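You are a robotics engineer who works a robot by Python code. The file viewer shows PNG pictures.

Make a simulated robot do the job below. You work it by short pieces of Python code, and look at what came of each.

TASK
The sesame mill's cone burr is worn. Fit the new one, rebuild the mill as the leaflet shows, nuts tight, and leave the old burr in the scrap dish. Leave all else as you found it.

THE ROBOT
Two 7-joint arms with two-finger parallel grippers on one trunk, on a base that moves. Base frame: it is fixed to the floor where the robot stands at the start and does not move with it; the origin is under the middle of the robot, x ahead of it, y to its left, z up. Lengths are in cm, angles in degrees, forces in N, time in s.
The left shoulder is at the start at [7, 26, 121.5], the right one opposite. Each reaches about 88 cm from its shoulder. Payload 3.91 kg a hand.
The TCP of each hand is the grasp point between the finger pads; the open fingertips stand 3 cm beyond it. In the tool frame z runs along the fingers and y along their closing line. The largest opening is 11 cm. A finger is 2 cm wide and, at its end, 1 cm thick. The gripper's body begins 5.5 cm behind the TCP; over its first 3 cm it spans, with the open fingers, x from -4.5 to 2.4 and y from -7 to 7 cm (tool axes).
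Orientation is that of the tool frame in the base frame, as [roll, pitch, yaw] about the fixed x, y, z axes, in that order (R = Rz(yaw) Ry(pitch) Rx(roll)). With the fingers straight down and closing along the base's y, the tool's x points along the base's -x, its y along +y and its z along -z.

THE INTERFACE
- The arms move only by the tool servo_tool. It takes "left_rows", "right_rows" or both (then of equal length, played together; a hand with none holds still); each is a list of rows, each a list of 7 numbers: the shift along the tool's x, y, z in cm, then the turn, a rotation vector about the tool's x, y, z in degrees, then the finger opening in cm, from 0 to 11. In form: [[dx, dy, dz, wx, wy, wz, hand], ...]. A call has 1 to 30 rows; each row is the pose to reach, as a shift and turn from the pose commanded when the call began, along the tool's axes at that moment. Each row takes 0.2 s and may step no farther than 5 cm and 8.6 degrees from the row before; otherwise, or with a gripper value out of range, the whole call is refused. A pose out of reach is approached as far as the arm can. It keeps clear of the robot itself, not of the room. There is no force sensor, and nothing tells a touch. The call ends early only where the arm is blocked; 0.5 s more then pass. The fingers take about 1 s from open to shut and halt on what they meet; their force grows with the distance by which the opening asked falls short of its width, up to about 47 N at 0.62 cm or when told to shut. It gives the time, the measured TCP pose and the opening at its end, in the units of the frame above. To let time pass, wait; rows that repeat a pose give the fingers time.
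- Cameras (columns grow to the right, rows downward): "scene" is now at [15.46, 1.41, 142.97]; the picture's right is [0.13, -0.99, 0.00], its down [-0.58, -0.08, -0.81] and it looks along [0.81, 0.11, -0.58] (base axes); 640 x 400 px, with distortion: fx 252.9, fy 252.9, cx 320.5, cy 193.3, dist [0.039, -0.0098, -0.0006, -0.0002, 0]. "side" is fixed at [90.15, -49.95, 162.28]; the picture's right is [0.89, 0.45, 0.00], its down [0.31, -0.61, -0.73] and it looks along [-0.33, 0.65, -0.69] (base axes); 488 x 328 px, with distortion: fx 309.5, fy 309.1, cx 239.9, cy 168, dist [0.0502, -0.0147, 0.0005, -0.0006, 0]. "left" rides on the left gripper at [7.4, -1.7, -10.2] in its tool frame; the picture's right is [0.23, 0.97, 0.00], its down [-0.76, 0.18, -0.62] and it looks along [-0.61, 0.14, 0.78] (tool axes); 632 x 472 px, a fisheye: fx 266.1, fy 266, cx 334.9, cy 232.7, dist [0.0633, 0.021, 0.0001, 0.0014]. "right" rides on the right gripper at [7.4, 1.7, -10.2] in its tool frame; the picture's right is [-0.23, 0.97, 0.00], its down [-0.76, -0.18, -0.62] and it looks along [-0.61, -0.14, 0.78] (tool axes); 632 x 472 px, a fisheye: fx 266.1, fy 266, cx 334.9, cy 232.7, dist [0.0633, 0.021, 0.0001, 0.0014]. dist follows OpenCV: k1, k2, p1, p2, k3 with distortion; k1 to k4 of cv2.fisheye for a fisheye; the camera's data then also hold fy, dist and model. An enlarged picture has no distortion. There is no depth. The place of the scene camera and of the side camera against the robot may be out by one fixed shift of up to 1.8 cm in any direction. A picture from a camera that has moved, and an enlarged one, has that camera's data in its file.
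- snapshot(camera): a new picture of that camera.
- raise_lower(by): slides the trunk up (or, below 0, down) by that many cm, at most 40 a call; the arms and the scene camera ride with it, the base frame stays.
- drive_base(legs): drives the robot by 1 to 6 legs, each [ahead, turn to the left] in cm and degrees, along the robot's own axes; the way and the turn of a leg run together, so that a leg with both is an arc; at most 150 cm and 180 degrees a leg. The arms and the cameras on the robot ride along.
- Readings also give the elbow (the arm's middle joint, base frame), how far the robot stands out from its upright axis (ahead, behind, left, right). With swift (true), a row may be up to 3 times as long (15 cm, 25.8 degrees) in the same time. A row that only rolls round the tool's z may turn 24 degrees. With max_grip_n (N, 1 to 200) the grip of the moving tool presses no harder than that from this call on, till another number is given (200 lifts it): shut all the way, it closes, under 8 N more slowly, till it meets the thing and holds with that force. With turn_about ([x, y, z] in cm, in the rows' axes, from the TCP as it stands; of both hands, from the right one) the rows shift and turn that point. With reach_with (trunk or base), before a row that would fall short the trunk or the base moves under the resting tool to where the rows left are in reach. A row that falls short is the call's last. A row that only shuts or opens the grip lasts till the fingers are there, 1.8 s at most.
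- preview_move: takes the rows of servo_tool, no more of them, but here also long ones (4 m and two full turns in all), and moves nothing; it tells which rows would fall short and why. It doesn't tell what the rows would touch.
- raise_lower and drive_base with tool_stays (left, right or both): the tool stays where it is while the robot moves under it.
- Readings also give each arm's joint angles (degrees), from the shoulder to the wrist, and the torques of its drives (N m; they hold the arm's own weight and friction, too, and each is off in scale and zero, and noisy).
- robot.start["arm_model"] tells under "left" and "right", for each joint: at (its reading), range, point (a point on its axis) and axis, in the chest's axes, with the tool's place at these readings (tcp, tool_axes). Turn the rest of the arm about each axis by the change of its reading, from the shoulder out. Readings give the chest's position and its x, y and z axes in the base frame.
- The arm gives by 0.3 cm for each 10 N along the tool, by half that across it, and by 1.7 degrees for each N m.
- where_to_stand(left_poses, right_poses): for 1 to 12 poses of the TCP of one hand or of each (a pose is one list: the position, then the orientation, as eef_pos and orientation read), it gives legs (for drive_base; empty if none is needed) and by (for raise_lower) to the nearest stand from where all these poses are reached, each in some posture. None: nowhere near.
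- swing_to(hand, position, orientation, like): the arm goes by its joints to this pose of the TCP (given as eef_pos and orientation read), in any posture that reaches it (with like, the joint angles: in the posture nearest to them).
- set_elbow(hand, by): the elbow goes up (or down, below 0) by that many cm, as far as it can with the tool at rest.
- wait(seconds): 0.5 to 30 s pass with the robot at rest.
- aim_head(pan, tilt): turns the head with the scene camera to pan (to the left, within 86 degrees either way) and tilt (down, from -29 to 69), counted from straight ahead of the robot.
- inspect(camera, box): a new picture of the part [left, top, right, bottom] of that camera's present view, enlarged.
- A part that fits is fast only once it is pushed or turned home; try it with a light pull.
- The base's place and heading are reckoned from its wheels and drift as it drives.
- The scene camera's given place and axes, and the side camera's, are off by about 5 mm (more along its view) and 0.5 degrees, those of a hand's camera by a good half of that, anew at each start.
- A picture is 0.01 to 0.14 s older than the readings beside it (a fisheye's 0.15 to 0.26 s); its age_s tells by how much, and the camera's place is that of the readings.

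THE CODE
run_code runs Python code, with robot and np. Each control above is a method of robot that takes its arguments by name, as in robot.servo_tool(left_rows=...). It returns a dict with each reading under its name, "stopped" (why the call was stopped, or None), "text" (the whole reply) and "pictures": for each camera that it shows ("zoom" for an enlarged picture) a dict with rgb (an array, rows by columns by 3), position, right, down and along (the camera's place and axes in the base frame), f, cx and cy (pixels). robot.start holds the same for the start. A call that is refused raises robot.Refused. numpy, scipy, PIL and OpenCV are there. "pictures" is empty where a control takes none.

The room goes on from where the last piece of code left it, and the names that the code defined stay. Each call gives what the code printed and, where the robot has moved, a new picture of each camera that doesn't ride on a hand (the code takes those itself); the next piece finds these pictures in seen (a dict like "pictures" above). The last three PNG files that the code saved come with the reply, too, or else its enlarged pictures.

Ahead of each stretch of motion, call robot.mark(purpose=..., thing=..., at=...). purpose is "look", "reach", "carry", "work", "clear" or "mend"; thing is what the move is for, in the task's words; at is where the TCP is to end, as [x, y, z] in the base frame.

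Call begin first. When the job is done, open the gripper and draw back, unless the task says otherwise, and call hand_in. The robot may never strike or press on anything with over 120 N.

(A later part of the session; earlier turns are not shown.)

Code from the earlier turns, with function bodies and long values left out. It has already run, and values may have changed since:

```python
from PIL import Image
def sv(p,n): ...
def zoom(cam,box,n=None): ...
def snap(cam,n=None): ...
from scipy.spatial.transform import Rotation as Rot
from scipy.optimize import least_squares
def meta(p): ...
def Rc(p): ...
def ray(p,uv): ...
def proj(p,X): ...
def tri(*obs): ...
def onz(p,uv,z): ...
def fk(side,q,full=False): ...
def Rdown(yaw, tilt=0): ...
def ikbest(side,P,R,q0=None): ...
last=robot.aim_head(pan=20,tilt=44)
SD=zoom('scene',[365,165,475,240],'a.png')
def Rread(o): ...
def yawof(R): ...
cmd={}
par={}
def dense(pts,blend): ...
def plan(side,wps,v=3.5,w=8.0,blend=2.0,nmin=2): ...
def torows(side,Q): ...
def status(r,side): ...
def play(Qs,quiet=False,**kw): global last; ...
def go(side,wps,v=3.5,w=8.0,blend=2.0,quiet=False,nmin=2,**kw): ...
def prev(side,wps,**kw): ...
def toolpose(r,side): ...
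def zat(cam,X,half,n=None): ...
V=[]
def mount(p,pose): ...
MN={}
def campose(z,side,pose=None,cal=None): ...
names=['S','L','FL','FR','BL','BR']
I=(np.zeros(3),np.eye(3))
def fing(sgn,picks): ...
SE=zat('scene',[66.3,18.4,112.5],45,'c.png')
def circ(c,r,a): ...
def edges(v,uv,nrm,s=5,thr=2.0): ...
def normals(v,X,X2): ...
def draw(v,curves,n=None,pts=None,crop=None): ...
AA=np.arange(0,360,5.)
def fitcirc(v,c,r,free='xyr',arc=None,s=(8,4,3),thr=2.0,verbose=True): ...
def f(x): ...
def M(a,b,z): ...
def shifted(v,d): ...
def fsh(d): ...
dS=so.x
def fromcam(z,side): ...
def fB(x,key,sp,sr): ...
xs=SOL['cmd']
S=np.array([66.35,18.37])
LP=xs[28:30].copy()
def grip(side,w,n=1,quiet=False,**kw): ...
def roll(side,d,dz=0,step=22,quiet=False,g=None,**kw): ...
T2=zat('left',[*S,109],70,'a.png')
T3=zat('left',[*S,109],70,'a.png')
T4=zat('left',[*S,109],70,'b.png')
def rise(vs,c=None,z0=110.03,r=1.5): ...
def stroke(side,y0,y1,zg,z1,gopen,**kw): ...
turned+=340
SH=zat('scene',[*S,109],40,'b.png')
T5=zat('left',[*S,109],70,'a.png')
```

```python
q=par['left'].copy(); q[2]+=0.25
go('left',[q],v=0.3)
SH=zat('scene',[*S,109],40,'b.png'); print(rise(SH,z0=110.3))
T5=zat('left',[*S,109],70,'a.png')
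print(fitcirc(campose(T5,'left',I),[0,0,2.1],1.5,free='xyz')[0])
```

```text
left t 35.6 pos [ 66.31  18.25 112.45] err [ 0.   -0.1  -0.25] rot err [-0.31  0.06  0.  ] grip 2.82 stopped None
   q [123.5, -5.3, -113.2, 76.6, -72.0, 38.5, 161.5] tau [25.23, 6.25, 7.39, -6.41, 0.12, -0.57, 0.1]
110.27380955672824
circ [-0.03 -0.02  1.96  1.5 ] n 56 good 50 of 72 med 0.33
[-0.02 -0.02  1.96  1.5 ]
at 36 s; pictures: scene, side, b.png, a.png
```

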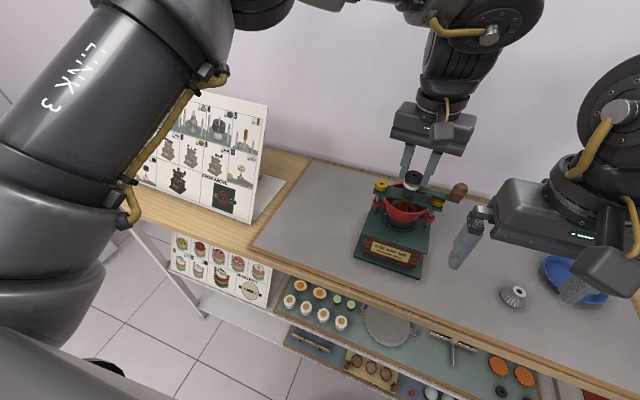

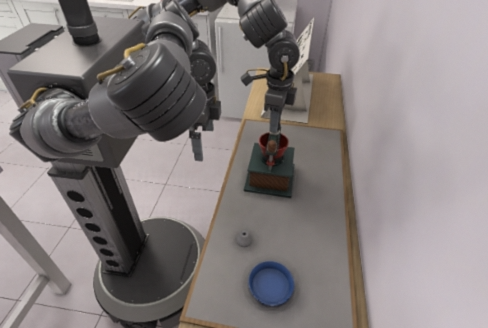

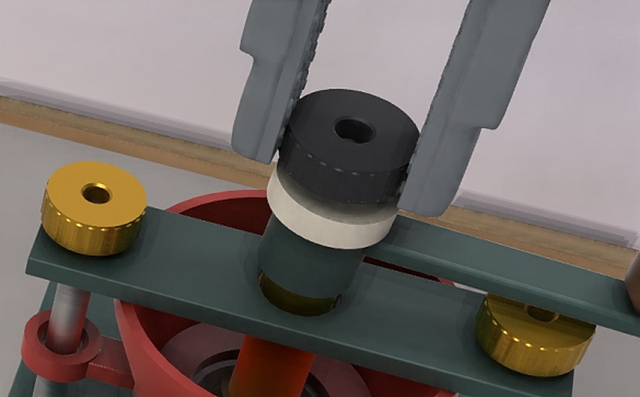

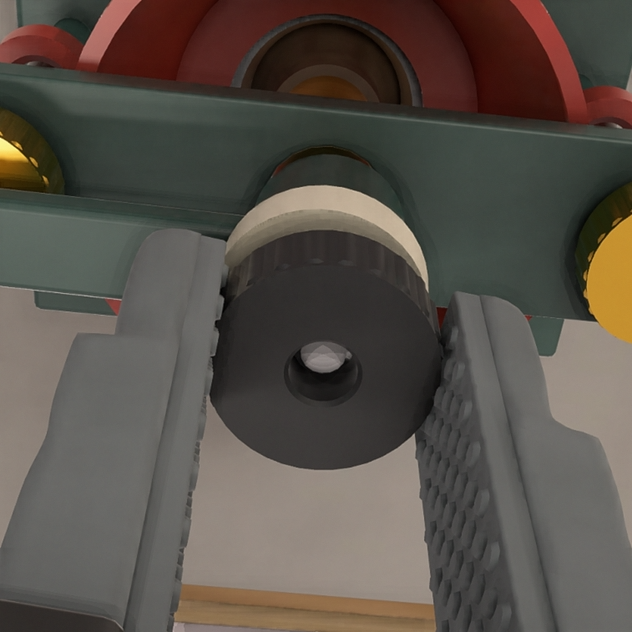

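```python
import time
def zat(cam,X,half,n=None):
    time.sleep(0.3)
    p=snap(cam); u,v=proj(p,X)[0]
    H,W=p['rgb'].shape[:2]; hv=half if cam in('left','right') else half*H/W
    u=np.clip(u,half,W-half); v=np.clip(v,hv,H-hv)
    z=zoom(cam,[u-half,v-hv,u+half,v+hv],n)
    if cam in('left','right'): z['cmd']=(cmd[cam][0].copy(),cmd[cam][1].copy()); z['read']=toolpose(last,cam); z['grip']=last[cam+'_gripper_width']; z['par']=par[cam].copy()
    return z
PITCH=0.125
stroke('left',-152,188,112.38,112.38+0.118+0.25,4.0); turned+=340
SH=zat('scene',[*S,109],40,'b.png'); print(turned,rise(SH,z0=110.4))
T5=zat('left',[*S,109],70,'a.png')
```

```text
left t 44.7 pos [ 66.47  18.36 112.54] err [ 0.16  0.01 -0.21] rot err [-0.2  -0.03 -0.1 ] grip 2.87 stopped None
   q [123.8, -5.5, -113.7, 76.5, -71.6, 39.0, 161.5] tau [23.7, 6.33, 9.57, -6.12, 0.2, -0.09, 0.27]
1007 110.39383286221937
at 45 s; pictures: scene, side, b.png, a.png
```

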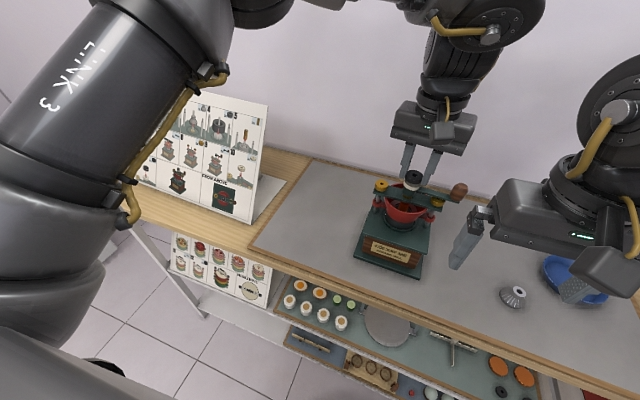

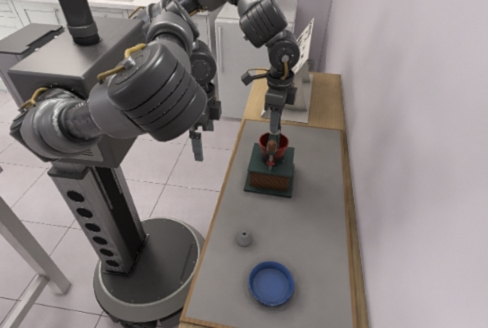

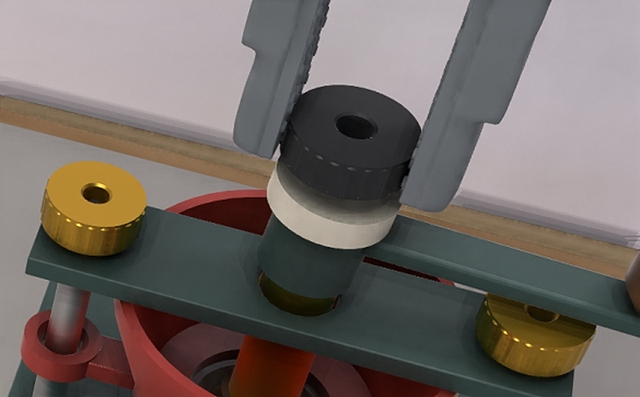

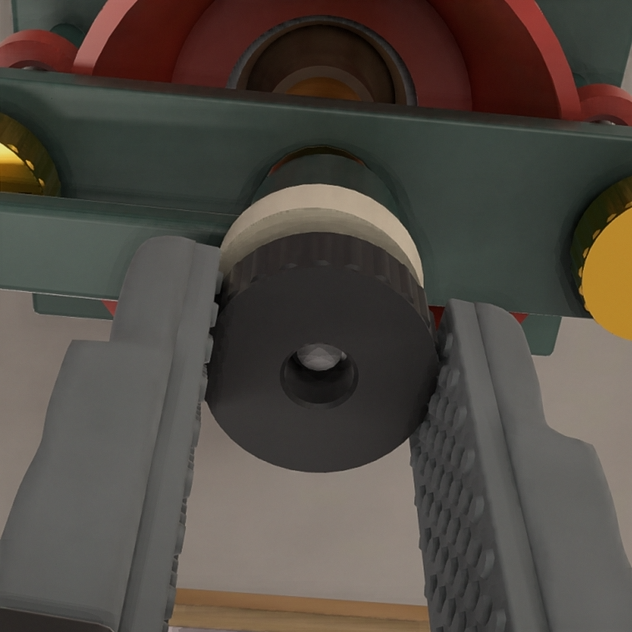

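```python
stroke('left',-152,188,112.5,112.5+0.118+0.25,4.0); turned+=340
SH=zat('scene',[*S,109],40,'b.png'); print(turned,rise(SH,z0=110.6))
T5=zat('left',[*S,109],70,'a.png')
```

```text
left t 53.5 pos [ 66.47  18.29 112.6 ] err [ 0.16 -0.06 -0.27] rot err [-0.03  0.2   0.1 ] grip 2.76 stopped None
   q [123.5, -5.7, -113.1, 75.7, -72.9, 38.8, 160.7] tau [24.69, 6.68, 8.95, -7.41, -0.12, -0.69, 0.25]
1347 110.50856359873107
at 53 s; pictures: scene, side, b.png, a.png
```

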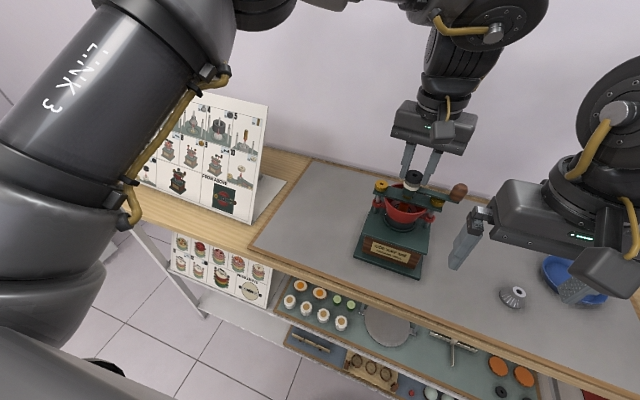

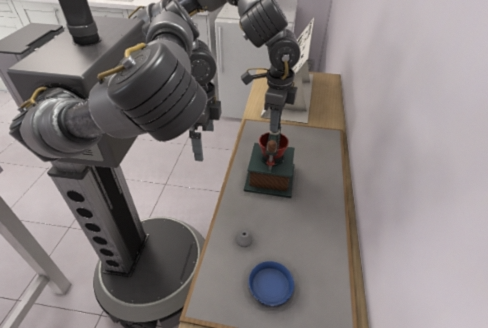

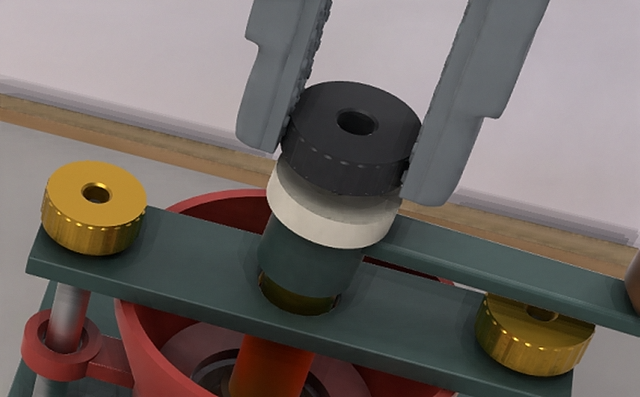

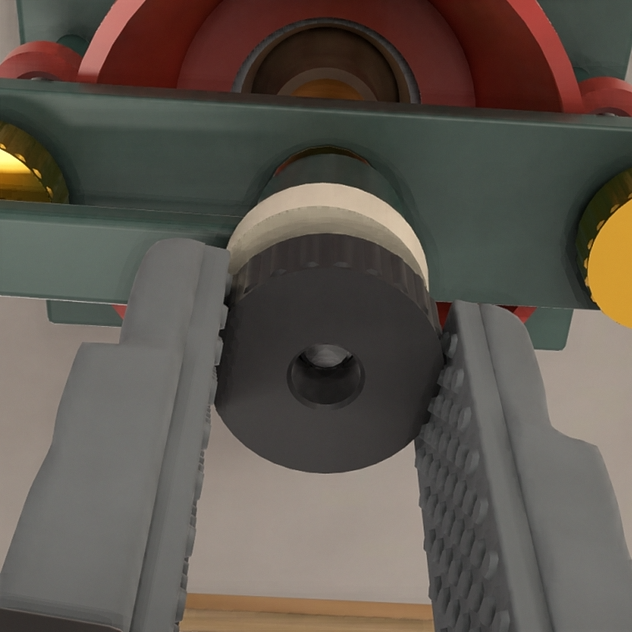

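```python
print(T5['age_s'])
T6=zat('left',[*S,109],70,'a.png'); print(T6['age_s'])
r=robot.snapshot(camera='left'); print(r['text'], r.keys())
```

```text
0.23
0.23
taken dict_keys(['stopped', 'text', 'taken', 'pictures'])
at 53 s; pictures: a.png
```

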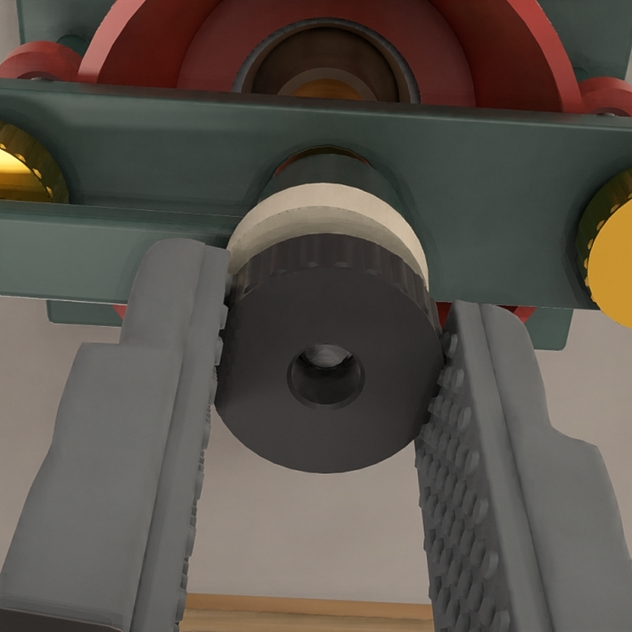

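```python
def zat(cam,X,half,n=None):
    p=snap(cam); u,v=proj(p,X)[0]
    H,W=p['rgb'].shape[:2]; hv=half if cam in('left','right') else half*H/W
    u=np.clip(u,half,W-half); v=np.clip(v,hv,H-hv)
    z=zoom(cam,[u-half,v-hv,u+half,v+hv],n)
    if cam in('left','right'): z['cmd']=(cmd[cam][0].copy(),cmd[cam][1].copy()); z['read']=toolpose(last,cam); z['grip']=last[cam+'_gripper_width']; z['par']=par[cam].copy()
    return z
def settle():
    global last
    last=robot.wait(seconds=0.5)
stroke('left',-152,188,112.62,112.62+0.118+0.25,4.0); turned+=340
settle()
SH=zat('scene',[*S,109],40,'b.png'); print(turned,rise(SH,z0=110.75))
T5=zat('left',[*S,109],70,'a.png')
```

```text
left t 62.3 pos [ 66.32  18.27 112.96] err [ 0.01 -0.08 -0.03] rot err [-0.07 -0.21  0.3 ] grip 2.88 stopped None
   q [123.8, -5.5, -112.9, 76.1, -72.7, 38.6, 161.2] tau [20.67, 4.73, 7.63, -4.63, 0.05, 0.16, 0.25]
1687 110.92919685200725
at 63 s; pictures: scene, side, b.png, a.png
```

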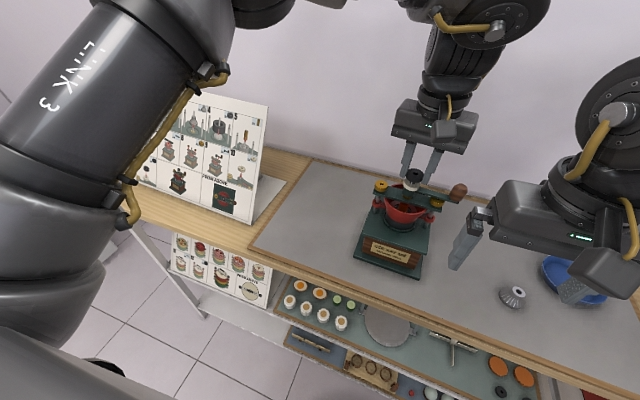

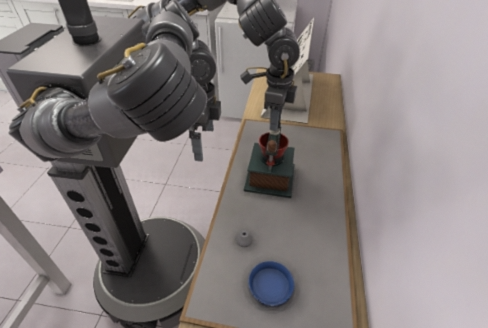

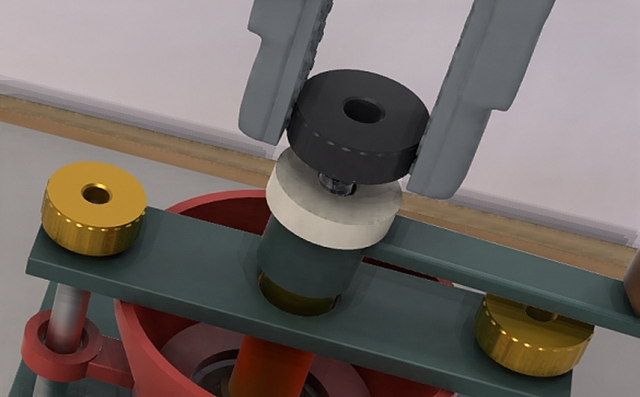

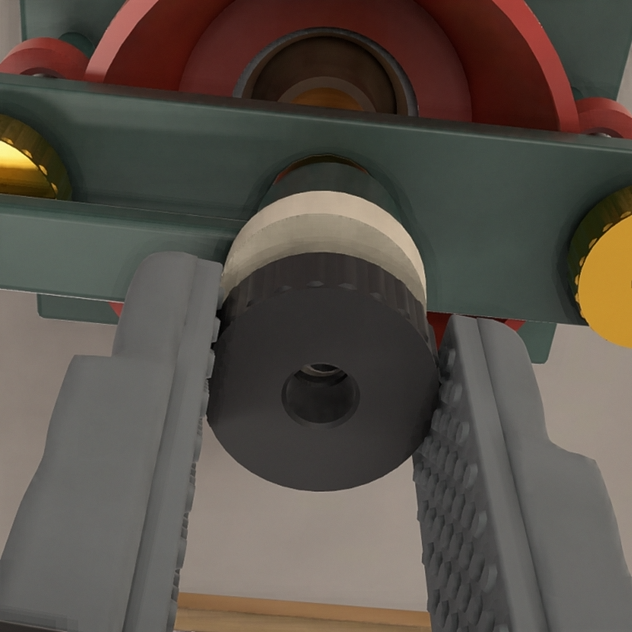

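```python
REC={}
xx,_=fitcirc(campose(T5,'left',I),[0,0,2.0],1.5,free='xyz'); REC['topnut']=dict(intool=xx,view=T5)
SM=zat('scene',[57,24,90],40,'a.png')
SN=zat('scene',[44.5,44,89],30,'b.png')
def tag(f,z): f=dict(f); f['cmd']=z['cmd']; return f
F=[campose(tag(f,z),'left') for z,f in V]
im=np.vstack([np.hstack([F[0]['rgb'],F[1]['rgb']]),np.hstack([F[2]['rgb'],F[3]['rgb']])]); Image.fromarray(im).save('c.png')
```

```text
circ [-0.07 -0.01  2.03  1.5 ] n 65 good 53 of 72 med 0.37
at 63 s; pictures: a.png, b.png, c.png
```

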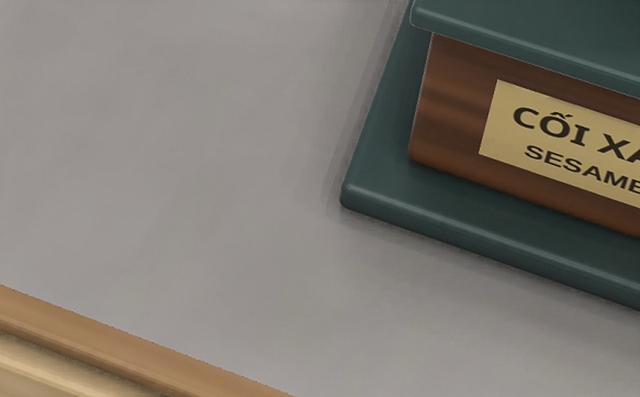

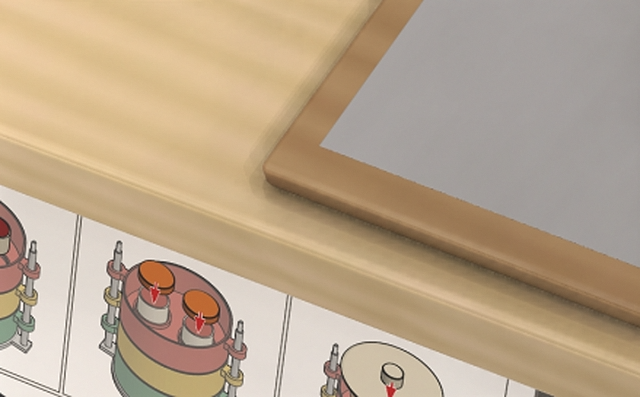

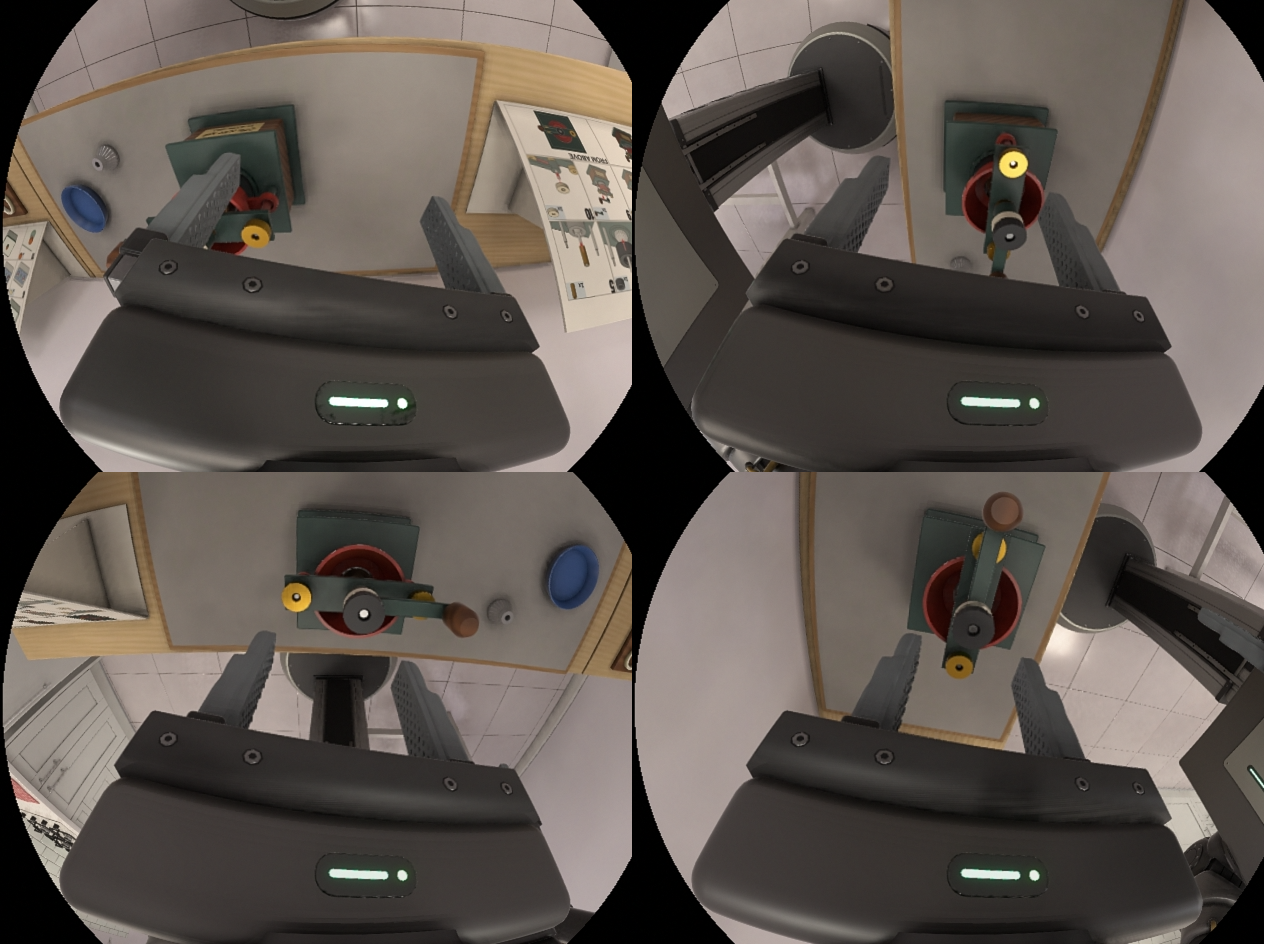

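```python
print(tri((F[0],(476,57)),(F[2],(172,646-472)),(F[3],(999-632,740-472))))
print(tri((F[0],(476,57)),(F[2],(172,646-472)),(F[3],(999-632,740-472)),(shifted(SN,dS),(320,147))))
print(tri((F[2],(172,646-472)),(shifted(SN,dS),(320,147))))
Z=[campose(z,'left') for z,f in V]
print('foot BR top',tri((Z[2],(463,95)),(Z[3],(538,84))))
print('foot BR top',tri((Z[2],(463,95)),(Z[3],(199,0))))
print('foot FL top',tri((shifted(SM,dS),(343,190)),(F[0],(294,105)),(F[1],(945-632,101))))
for z in (88.5,89,89.5): print(onz(shifted(SM,dS),(341,207),z))
bdir=(LP-S)/np.linalg.norm(LP-S); adir=np.array([bdir[1],-bdir[0]]); A0=np.degrees(np.arctan2(adir[1],adir[0])); print(A0)
def toM(P): d=np.array(P)[:2]-S; return np.array([d@adir,d@bdir,P[2]])
for z in (88.5,89,89.5): print(toM(onz(shifted(SM,dS),(341,207),z)))
for X in xs[6:24].reshape(-1,3): print(toM(X))
print(toM([44.5,44,89]),toM([81,55.9,89]),toM([69.2,-6.4,92]))
```

```text
(array([45.08, 44.72, 88.59]), [0.28, 0.2, 0.08])
(array([45.14, 44.68, 88.72]), [0.32, 0.18, 0.03, 0.12])
(array([45.18, 44.84, 88.73]), [0.02, 0.02])
foot BR top (array([ 70.73,  15.91, 120.48]), [4.88, 4.88])
foot BR top (array([75.43, 13.47, 90.61]), [0.13, 0.13])
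foot FL top (array([57.23, 23.6 , 89.73]), [0.04, 0.1, 0.07])
[57.47 23.68 88.5 ]
[57.18 23.55 89.  ]
[56.89 23.42 89.5 ]
15.158832105546027
[-7.19  7.45 88.5 ]
[-7.5  7.4 89. ]
[-7.81  7.35 89.5 ]
[  0.01   0.   109.71]
[  0.     5.4  105.96]
[-6.63  6.52 97.21]
[-6.49 -6.67 97.4 ]
[ 6.55  6.62 97.25]
[ 6.63 -6.52 97.47]
[-14.39  30.45  89.  ] [23.95 32.39 89.  ] [ -3.73 -24.65  92.  ]
at 63 s; pictures: none, as the robot has not moved
```

```python
sc=shifted(snap('scene'),dS)
print(toM(tri((sc,(251,223)),(F[0],(497,101)))[0]),toM(tri((sc,(268,105)),(F[0],(567,332)))[0]))
ZM=88.8
def W(a,b,z,yaw,tilt=0,g=0): return np.r_[M(a,b,z),yaw,tilt,g]
SPOT=dict(topnut=(-10,23.5),spacer=(-10,16.5),lnut=(-5.5,23.5),rnut=(-5.5,16.5))
wp=[np.r_[par['left'][:2],116,188,0,0],W(-7,17,113,172),W(-10,23.5,97,168),W(-10,23.5,ZM+3.3,168)]
prev('left',wp,blend=4)
print(plan('left',wp,v=[2.5,4.5,4.5,2],blend=4).round(1))
```

```text
[-8.53 34.27 90.  ] [  7.18  34.94 114.39]
every row is in reach
[[ 66.3  18.4 114.2 188.    0.    0. ]
 [ 65.   20.  115.5 186.2   0.    0. ]
 [ 62.5  23.4 115.  182.5   0.    0. ]
 [ 59.9  26.7 114.3 178.8   0.    0. ]
 [ 57.3  30.1 113.6 175.1   0.    0. ]
 [ 55.   33.  111.6 172.1   0.    0. ]
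 [ 53.7  34.7 107.9 170.7   0.    0. ]
 [ 52.6  36.  104.  169.8   0.    0. ]
 [ 51.4  37.4 100.1 168.8   0.    0. ]
 [ 50.7  38.2  96.8 168.2   0.    0. ]
 [ 50.6  38.4  95.  168.    0.    0. ]
 [ 50.6  38.4  93.1 168.    0.    0. ]
 [ 50.6  38.4  92.1 168.    0.    0. ]]
at 63 s; pictures: scene, side
```

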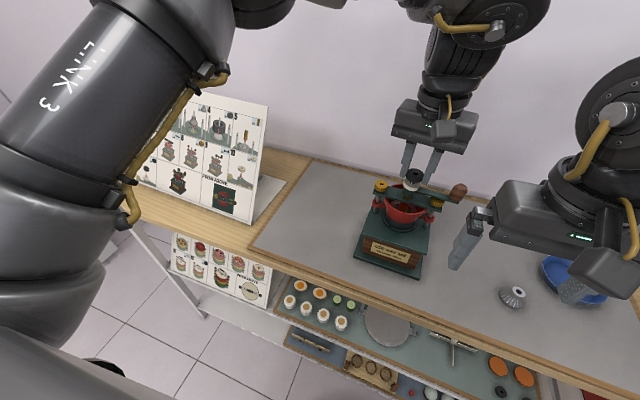

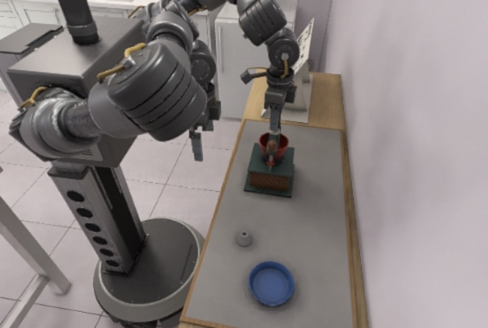

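```python
robot.mark(purpose='carry',thing='top nut',at=list(M(-10,23.5,ZM+3.05)))
wp[-1]=W(-10,23.5,ZM+3.05,168)
go('left',wp,v=[2.5,4.5,4.5,1.8],blend=4)
settle()
a=zat('left',M(-10,23.5,ZM+.5),70,'a.png'); b=zat('scene',M(-10,23.5,ZM+1),30,'b.png')
print(fitcirc(campose(a,'left',I),[0,0,2.0],1.5,free='xyz')[0])
```

```text
left t 65.9 pos [50.63 38.39 92.1 ] err [ 0.08 -0.05  0.25] rot err [-0.12 -0.08  0.3 ] grip 2.88 stopped None
   q [107.8, 31.2, -124.4, 120.2, -61.0, 1.2, 145.3] tau [18.24, -1.11, 7.46, -1.43, 0.05, 0.0, 0.12]
circ [-0.02 -0.02  1.95  1.5 ] n 58 good 43 of 72 med 0.43
[-0.02 -0.02  1.95  1.5 ]
at 66 s; pictures: scene, side, a.png, b.png
```

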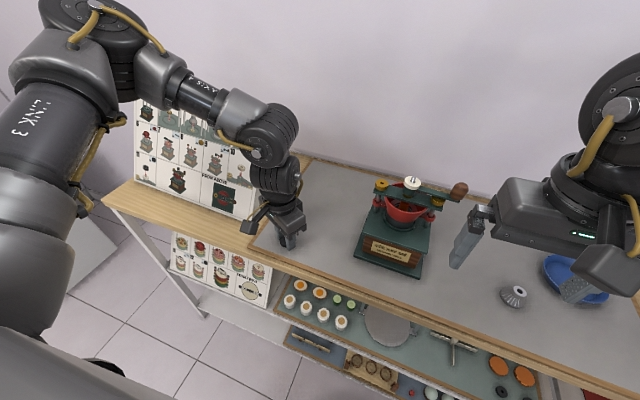

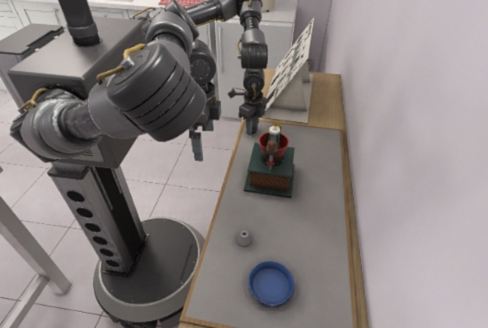

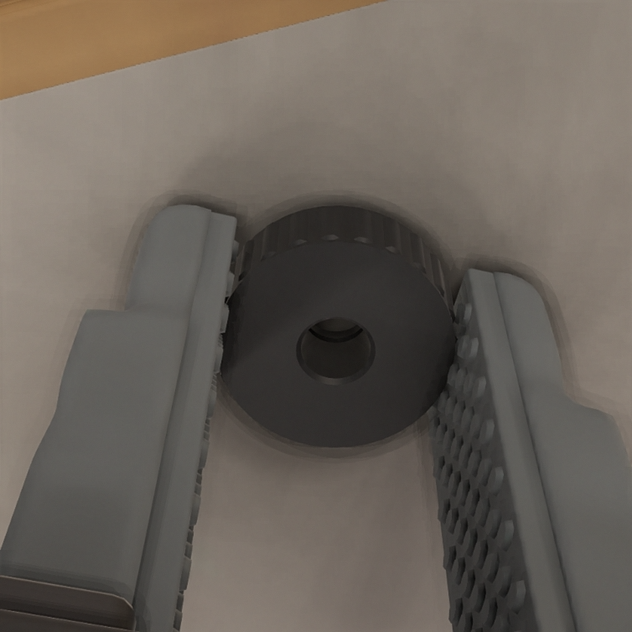

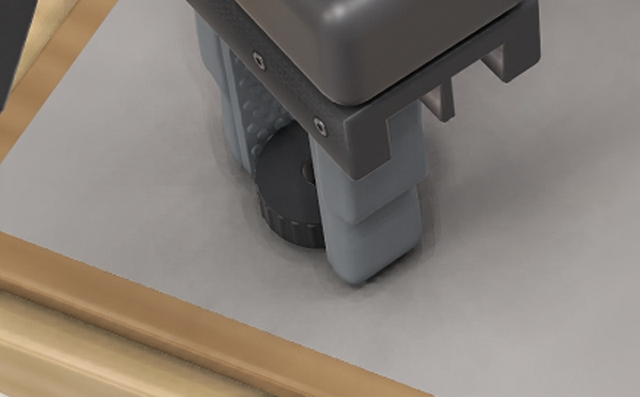

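```python
ZM=89.08
SP=zat('scene',M(0,-3,107),45,'a.png'); v=shifted(SP,dS)
l,_=fitcirc(v,[*LP,106.4],1.25,free='xy'); dd=np.r_[LP-l[:2],0]; v=shifted(v,dd)
sp,_=fitcirc(v,[*S,108.8],1.5,free='zr'); 
sp2,_=fitcirc(v,[*S,sp[2]],1.5,free='xyr'); 
fr=[(130,260)]
sb,_=fitcirc(v,[*S,107.9],1.5,free='z',arc=fr)
hb,_=fitcirc(v,[*S,106.2],1.3,free='zr',arc=fr)
draw(v,[circ(c[:3],c[3],AA) for c in (sp,sb,hb)],'b.png')
zat('side',M(0,-3,107),30,'c.png');
```

```text
circ [ 65.08  23.58 106.4    1.25] n 50 good 48 of 72 med 0.2
circ [ 66.35  18.37 108.7    1.49] n 44 good 29 of 72 med 0.59
circ [ 66.38  18.29 108.7    1.52] n 70 good 36 of 72 med 1.18
circ [ 66.35  18.37 107.89   1.5 ] n 22 good 10 of 33 med 1.34
circ [ 66.35  18.37 105.88   1.17] n 31 good 30 of 33 med 0.24
at 66 s; pictures: a.png, b.png, c.png
```

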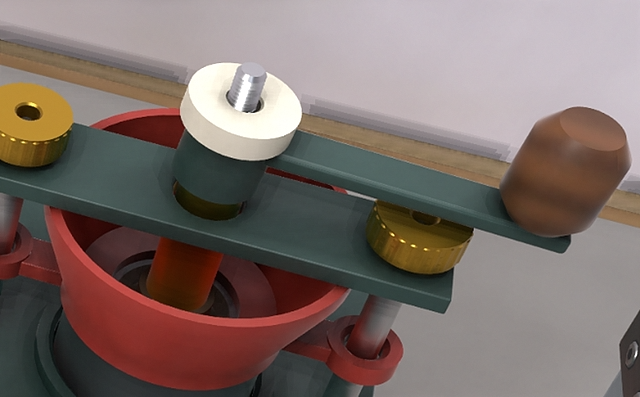

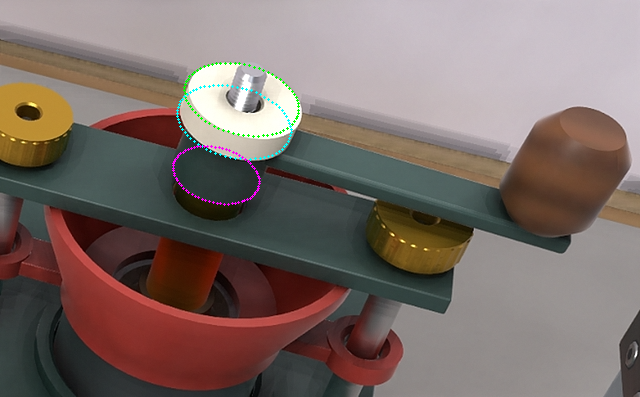

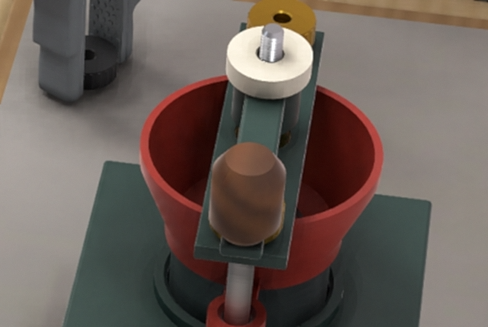

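```python
REC['topnut'].update(spot=M(-10,23.5,ZM),yaw=168)
robot.mark(purpose='clear',thing='top nut',at=list(M(-10,23.5,ZM+3.2)))
go('left',[W(-10,23.5,ZM+3.15,168,0,0)],nmin=1,quiet=True)
grip('left',4.4,quiet=True)
robot.mark(purpose='reach',thing='spacer',at=[*S,111.0])
go('left',[W(-10,23.5,97,168,0,4.4),W(-7,17,114,168,0,4.4),W(0,0,115,168,0,4.4),W(0,0,111.0,168,0,4.4)],v=[2.5,4.5,4.5,1.6],blend=2.5)
settle()
a=zat('left',M(0,0,107),80,'a.png'); v=campose(a,'left')
c,_=fitcirc(v,[*S,108.7],1.5,free='xy');c,_=fitcirc(v,c[:3],1.5,free='xyz'); l,_=fitcirc(v,[*LP,106.35],1.25,free='xyz')
zat('scene',M(0,0,108),35,'b.png');
```

```text
left t 71.3 pos [ 66.26  18.23 110.98] err [-0.09 -0.14 -0.02] rot err [-0.2   0.04 -0.2 ] grip 4.37 stopped None
   q [123.1, -5.6, -115.6, 78.1, -68.5, 38.1, 143.5] tau [21.02, 5.75, 7.15, -4.46, 0.07, 0.01, 0.13]
circ [ 66.4   18.37 108.7    1.5 ] n 63 good 46 of 72 med 0.81
circ [ 66.32  18.38 108.81   1.5 ] n 63 good 53 of 72 med 0.64
circ [ 64.96  23.63 106.37   1.25] n 27 good 26 of 72 med 0.18
at 72 s; pictures: scene, side, a.png, b.png
```

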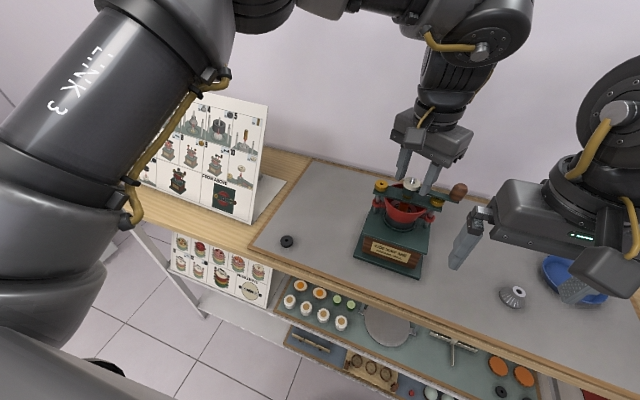

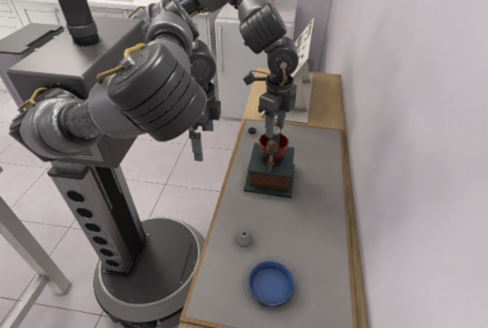

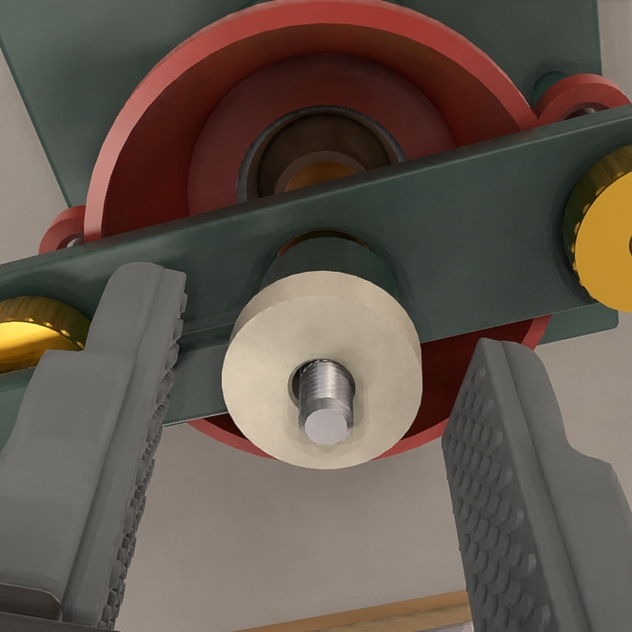

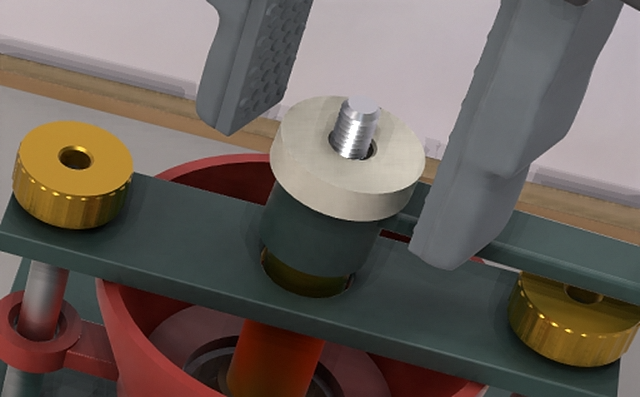

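```python
REC['spacer']=dict(pre=a)
grip('left',0,max_grip_n=25)
robot.mark(purpose='carry',thing='spacer',at=list(M(-10,16.5,ZM+3.1)))
go('left',[W(0,0,116,168),W(-7,14,114,168),W(-10,16.5,97,168),W(-10,16.5,ZM+3.1,168)],v=[1.8,4.5,4.5,1.8],blend=2.2)
settle()
a=zat('left',M(-10,16.5,ZM+.5),70,'a.png'); b=zat('scene',M(-10,16.5,ZM+1),30,'b.png')
print(fitcirc(campose(a,'left',I),[0,0,2.2],1.5,free='xyz')[0])
```

```text
left t 72.9 pos [ 66.22  18.23 110.95] err [-0.13 -0.14 -0.05] rot err [-0.2   0.04 -0.2 ] grip 2.92 stopped None
   q [123.1, -5.4, -115.4, 78.3, -68.5, 38.0, 143.6] tau [20.28, 3.84, 6.7, -5.12, -0.05, 0.11, 0.1]
left t 76.1 pos [52.44 31.49 92.22] err [ 0.06 -0.19  0.04] rot err [-0.2   0.04 -0.2 ] grip 2.92 stopped None
   q [105.5, 21.1, -120.3, 118.5, -61.7, 1.6, 154.0] tau [18.95, 0.74, 7.82, -1.32, 0.1, 0.0, 0.2]
circ [-0.12 -0.    2.21  1.5 ] n 52 good 44 of 72 med 0.45
[-0.12 -0.    2.21  1.5 ]
at 77 s; pictures: scene, side, a.png, b.png
```

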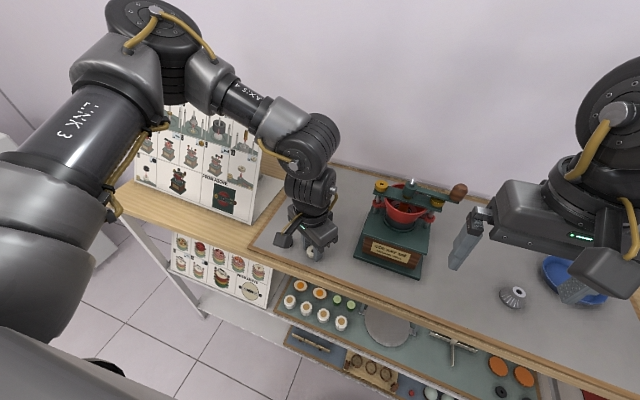

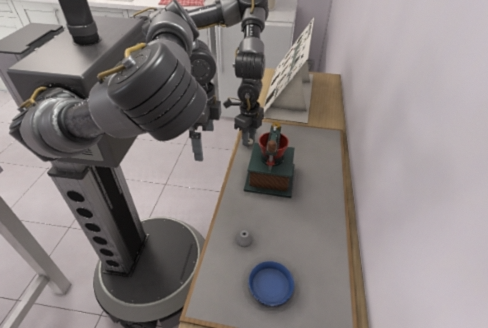

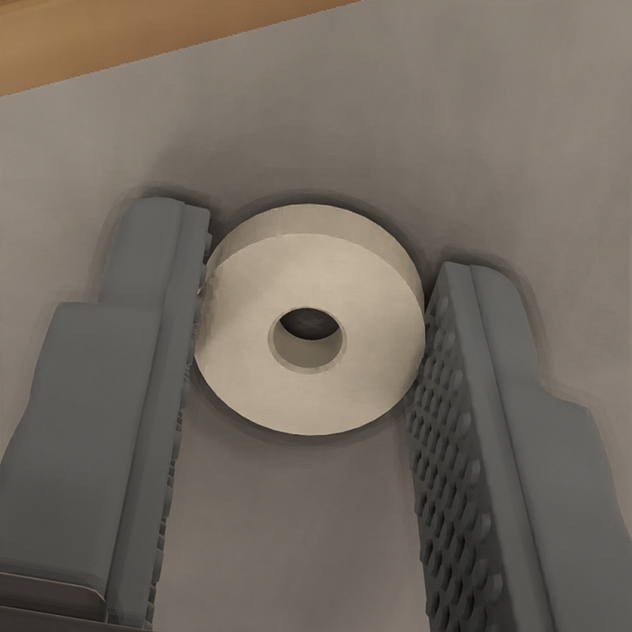

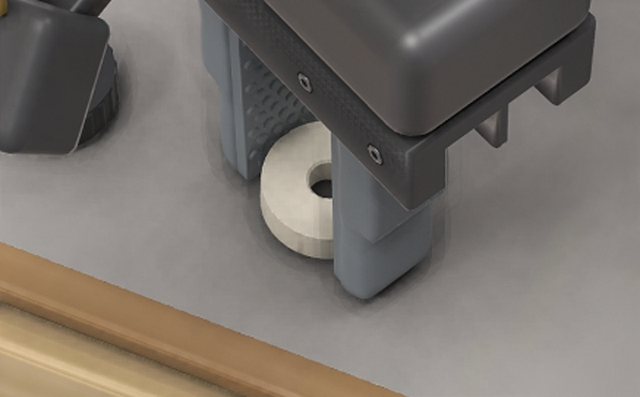

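```python
REC['spacer'].update(spot=M(-10,16.5,ZM),yaw=168,view=a)
SP=zat('scene',M(0,-3.5,107),45,'a.png'); v=shifted(SP,dS)
l,_=fitcirc(v,[*LP,106.4],1.25,free='xy'); dd=np.r_[LP-l[:2],0]; SPv=shifted(v,dd)
hb,_=fitcirc(SPv,[*S,107.9],1.2,free='zr')
DP=zat('side',M(0,-3,107),30,'b.png')
snap('right','c.png');
```

```text
circ [ 65.08  23.59 106.4    1.25] n 40 good 40 of 72 med 0.13
circ [ 66.35  18.37 107.85   1.26] n 48 good 32 of 72 med 0.66
at 77 s; pictures: a.png, b.png, c.png
```

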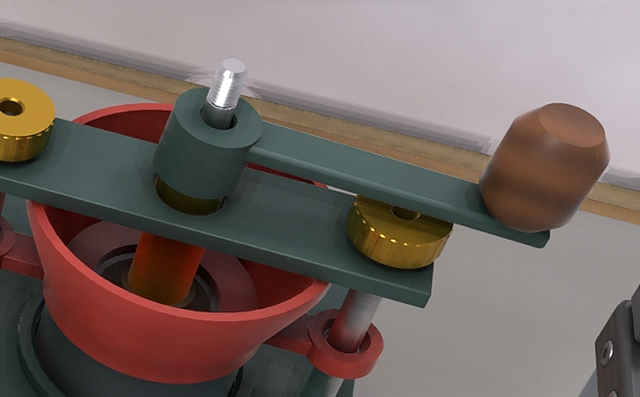

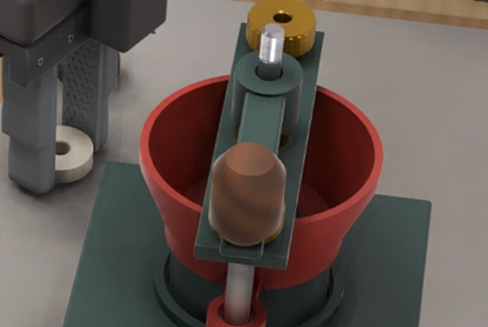

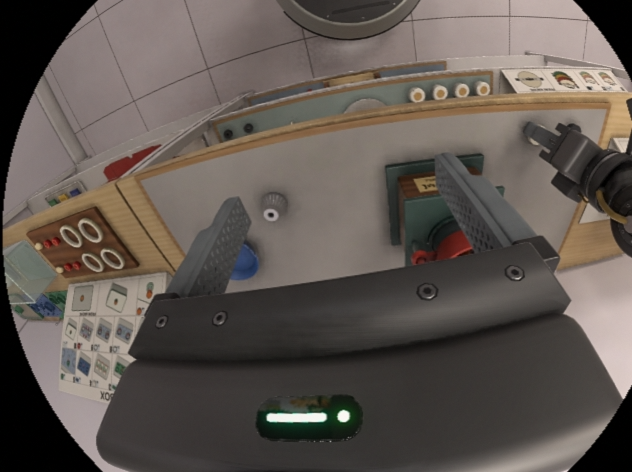

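```python
z=zat('right',M(0,0,100),100); 
t,Q=mount(z,z['read']); print(t,Q.T)
tL,QL=MN['left']; Fm=np.diag([1,-1,1.])
QR=Fm@QL@np.diag([-1,1,1.]); print(QR.T, np.degrees(Rot.from_matrix(Q@QR.T).as_rotvec()))
MN['right']=(np.array([7.4,1.7,-10.2]),QR)
VR=[z]
prev('right',[W(-10,-9,118,110,0,9),W(-3,-3,118.5,15,0,7),W(0,0,116,-75,0,5),W(0,0,109.3,-75,0,4.2)],w=20)
robot.mark(purpose='clear',thing='spacer',at=list(M(-10,16.5,97)))
grip('left',4.4,quiet=True)
robot.mark(purpose='reach',thing='crank',at=list(M(0,0,109.3)))
play({'left':plan('left',[W(-10,16.5,97,168,0,4.4)],v=2),'right':plan('right',[W(-10,-9,118,110,0,9)],w=8.4)})
settle(); VR.append(zat('right',M(0,0,105),100,'a.png'))
go('right',[W(-3,-3,118.5,15,0,7)],w=8.4); settle(); VR.append(zat('right',M(0,0,105),100,'b.png'))
go('right',[W(0,0,116,-75,0,5)],w=8.4); settle(); VR.append(zat('right',M(0,0,107),100,'c.png'))
```

```text
[  7.33   1.6  -10.33] [[-0.23  0.97 -0.  ]
 [-0.76 -0.18 -0.62]
 [-0.61 -0.14  0.78]]
[[-0.23  0.97  0.  ]
 [-0.76 -0.18 -0.62]
 [-0.61 -0.14  0.78]] [-0.24  0.07  0.03]
every row is in reach
left t 80.0 pos [52.42 31.5  96.93] err [ 0.04 -0.18 -0.07] rot err [-0.17  0.14 -0.2 ] grip 4.39 stopped None
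   q [111.6, 22.1, -117.5, 120.5, -63.7, 8.0, 155.5] tau [19.46, -0.14, 7.53, -2.04, 0.11, 0.16, 0.19]
right t 80.0 pos [ 59.09   7.18 118.04] err [0.04 0.11 0.04] rot err [-0.07  0.19  0.1 ] grip 9.0 stopped None
   q [135.4, 13.7, -106.6, 110.5, -68.7, 39.5, -84.6] tau [15.81, 1.85, 5.93, -3.98, 0.03, -0.03, -0.09]
right t 83.9 pos [ 64.24  14.6  118.49] err [ 0.   -0.09 -0.01] rot err [0.19 0.46 0.1 ] grip 6.97 stopped None
   q [133.6, 0.7, -114.8, 86.5, -68.9, 45.3, -2.8] tau [18.64, 4.21, 4.73, -4.94, -0.03, -0.02, -0.09]
right t 87.5 pos [ 66.38  18.35 116.01] err [ 0.03 -0.02  0.01] rot err [ 0.1   0.03 -0.  ] grip 5.0 stopped None
   q [128.9, -5.5, -117.0, 75.6, -70.0, 45.1, 82.5] tau [19.62, 4.69, 4.77, -4.76, 0.07, 0.02, -0.1]
at 88 s; pictures: scene, side, a.png, b.png, c.png
```

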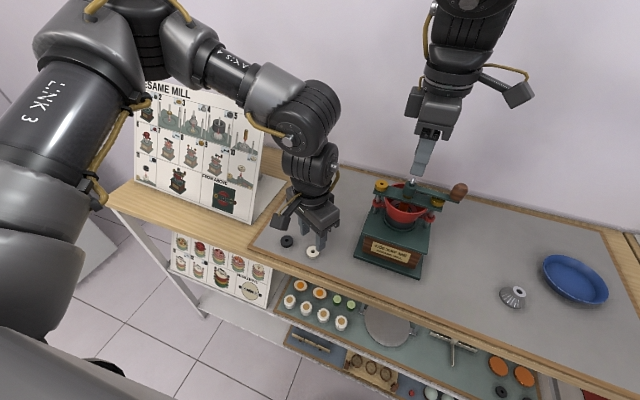

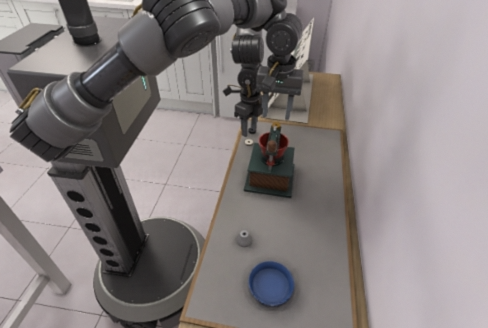

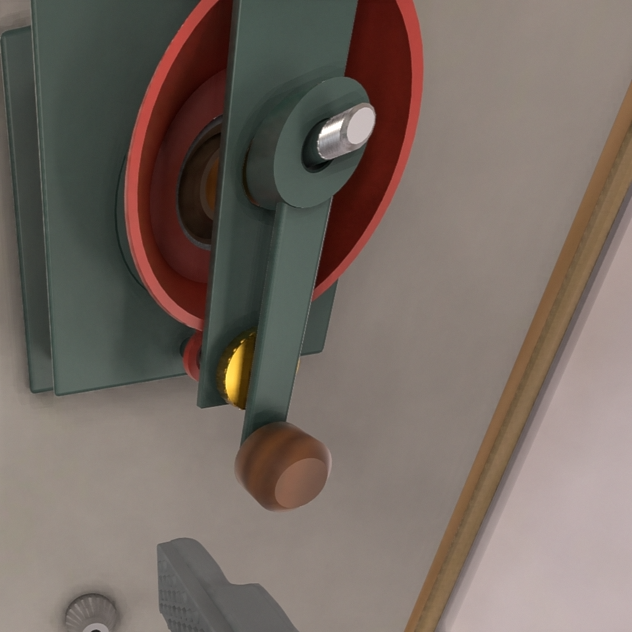

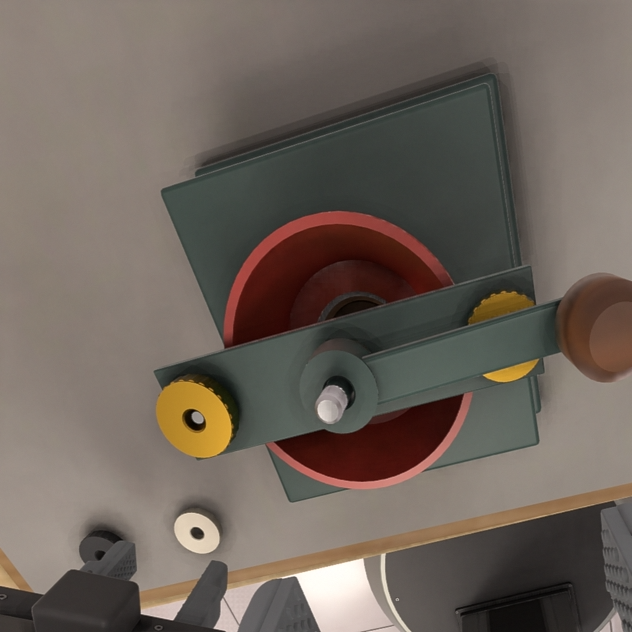

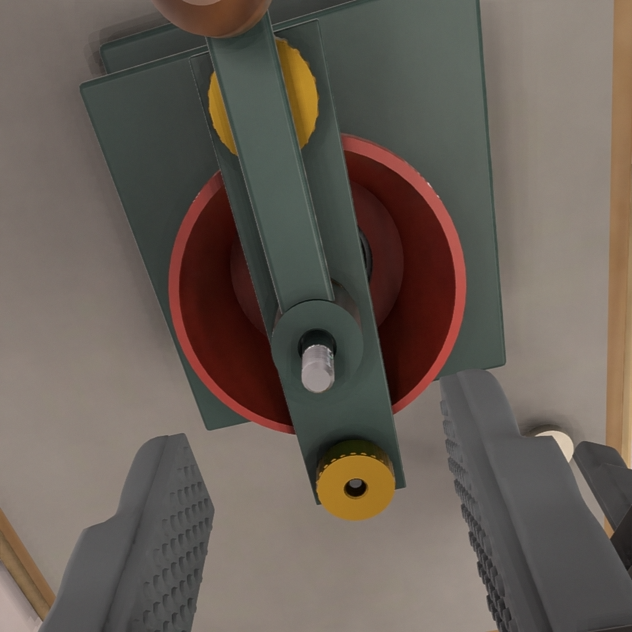

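```python
obsR={1:dict(S=(361,125),FR=(56,394),BR=(323,352)),
      2:dict(S=(330,410),L=(197,418),BL=(162,191),BR=(490,82),FL=(290,502),FR=(539,443)),
      3:dict(S=(318,377),L=(356,484),BR=(80,86),BL=(207,430),FL=(505,365))}
fpR=[(VR[3],-1,1,(185,433)),(VR[3],-1,-1,(214,511)),(VR[3],1,1,(439,378)),(VR[1],1,1,(157,543)),(VR[2],1,1,(601,510))]
XM={n:X for n,X in zip(names,xs[6:24].reshape(-1,3))}
fw,fd=xs[38:40]; print(fw,fd)
def camR(i,x): 
    P,R=VR[i]['cmd']; dp=x[12:].reshape(-1,6)[i-1]
    return campose(VR[i],'right',(P+x[6:9]+dp[:3],Rot.from_rotvec(np.radians(dp[3:]+x[9:12])).as_matrix()@R),x[:6])
ER={}
def fR(x):
    res=[]
    for i,o in obsR.items():
        c=camR(i,x)
        for n,uv in o.items(): res+=list((proj(c,XM[n])[0]-uv)/(1.0 if n in 'SL' else 2.0))
        for (j,nm),(C,(a,e,nr)) in ER.items():
            if j==i: res+=list(((proj(c,circ(C[:3],C[3],a))-e)*nr).sum(1)/3)
    for z,sy,sx,uv in fpR: res+=list((proj(campose(z,'right',I,x[:6]),[sx*fw,sy*(z['grip']/2+fd),3.0])[0]-uv)/1.5)
    dp=x[12:].reshape(-1,6)
    return np.r_[res,x[:3]/.3,x[3:6]/.3,x[6:9]/.15,x[9:12]/.15,(dp[:,:3]/.05).ravel(),(dp[:,3:]/.1).ravel()]
s=least_squares(fR,np.zeros(30),loss='soft_l1'); print(s.cost,s.x[:12]); 
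CH=dict(ln=xs[28:32],ho=xs[32:36],hi=np.r_[xs[32:35],xs[37]])
for i in (1,2,3):
    for nm,C in CH.items():
        if i==1 and nm=='ln': continue
        ER[i,nm]=(C,fitcirc(camR(i,s.x),C[:3],C[3],free='xy',arc=[(-40,70),(140,250)] if nm[0]=='h' else None,s=(4,3))[1])
s=least_squares(fR,s.x,loss='soft_l1'); print(s.cost,s.x[:12]); print(s.x[12:].reshape(-1,6)); xr=s.x.copy()
```

```text
0.9361177729073545 0.06984250849252796
10.835623018700403 [-0.38 -0.14  0.34 -0.01  0.08 -0.07 -0.03  0.13 -0.09 -0.22  0.07  0.18]
circ [ 66.36  18.36 104.32   4.42] n 49 good 35 of 56 med 0.49
circ [ 66.39  18.37 104.32   4.1 ] n 53 good 53 of 56 med 0.21
circ [ 64.94  23.6  106.33   1.25] n 72 good 71 of 72 med 0.25
circ [ 66.36  18.41 104.32   4.42] n 56 good 56 of 56 med 0.3
circ [ 66.35  18.43 104.32   4.1 ] n 56 good 56 of 56 med 0.18
circ [ 64.95  23.56 106.33   1.25] n 72 good 68 of 72 med 0.37
circ [ 66.39  18.41 104.32   4.42] n 56 good 55 of 56 med 0.43
circ [ 66.39  18.42 104.32   4.1 ] n 56 good 56 of 56 med 0.26
16.476098436519013 [-0.37 -0.15  0.32 -0.07  0.09 -0.08 -0.03  0.09 -0.06 -0.18  0.14  0.16]
[[-0.02  0.02 -0.01 -0.    0.03  0.04]
 [-0.    0.   -0.01 -0.01  0.03  0.02]
 [ 0.02 -0.01  0.01 -0.04 -0.01 -0.01]]
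at 88 s; pictures: none, as the robot has not moved
```

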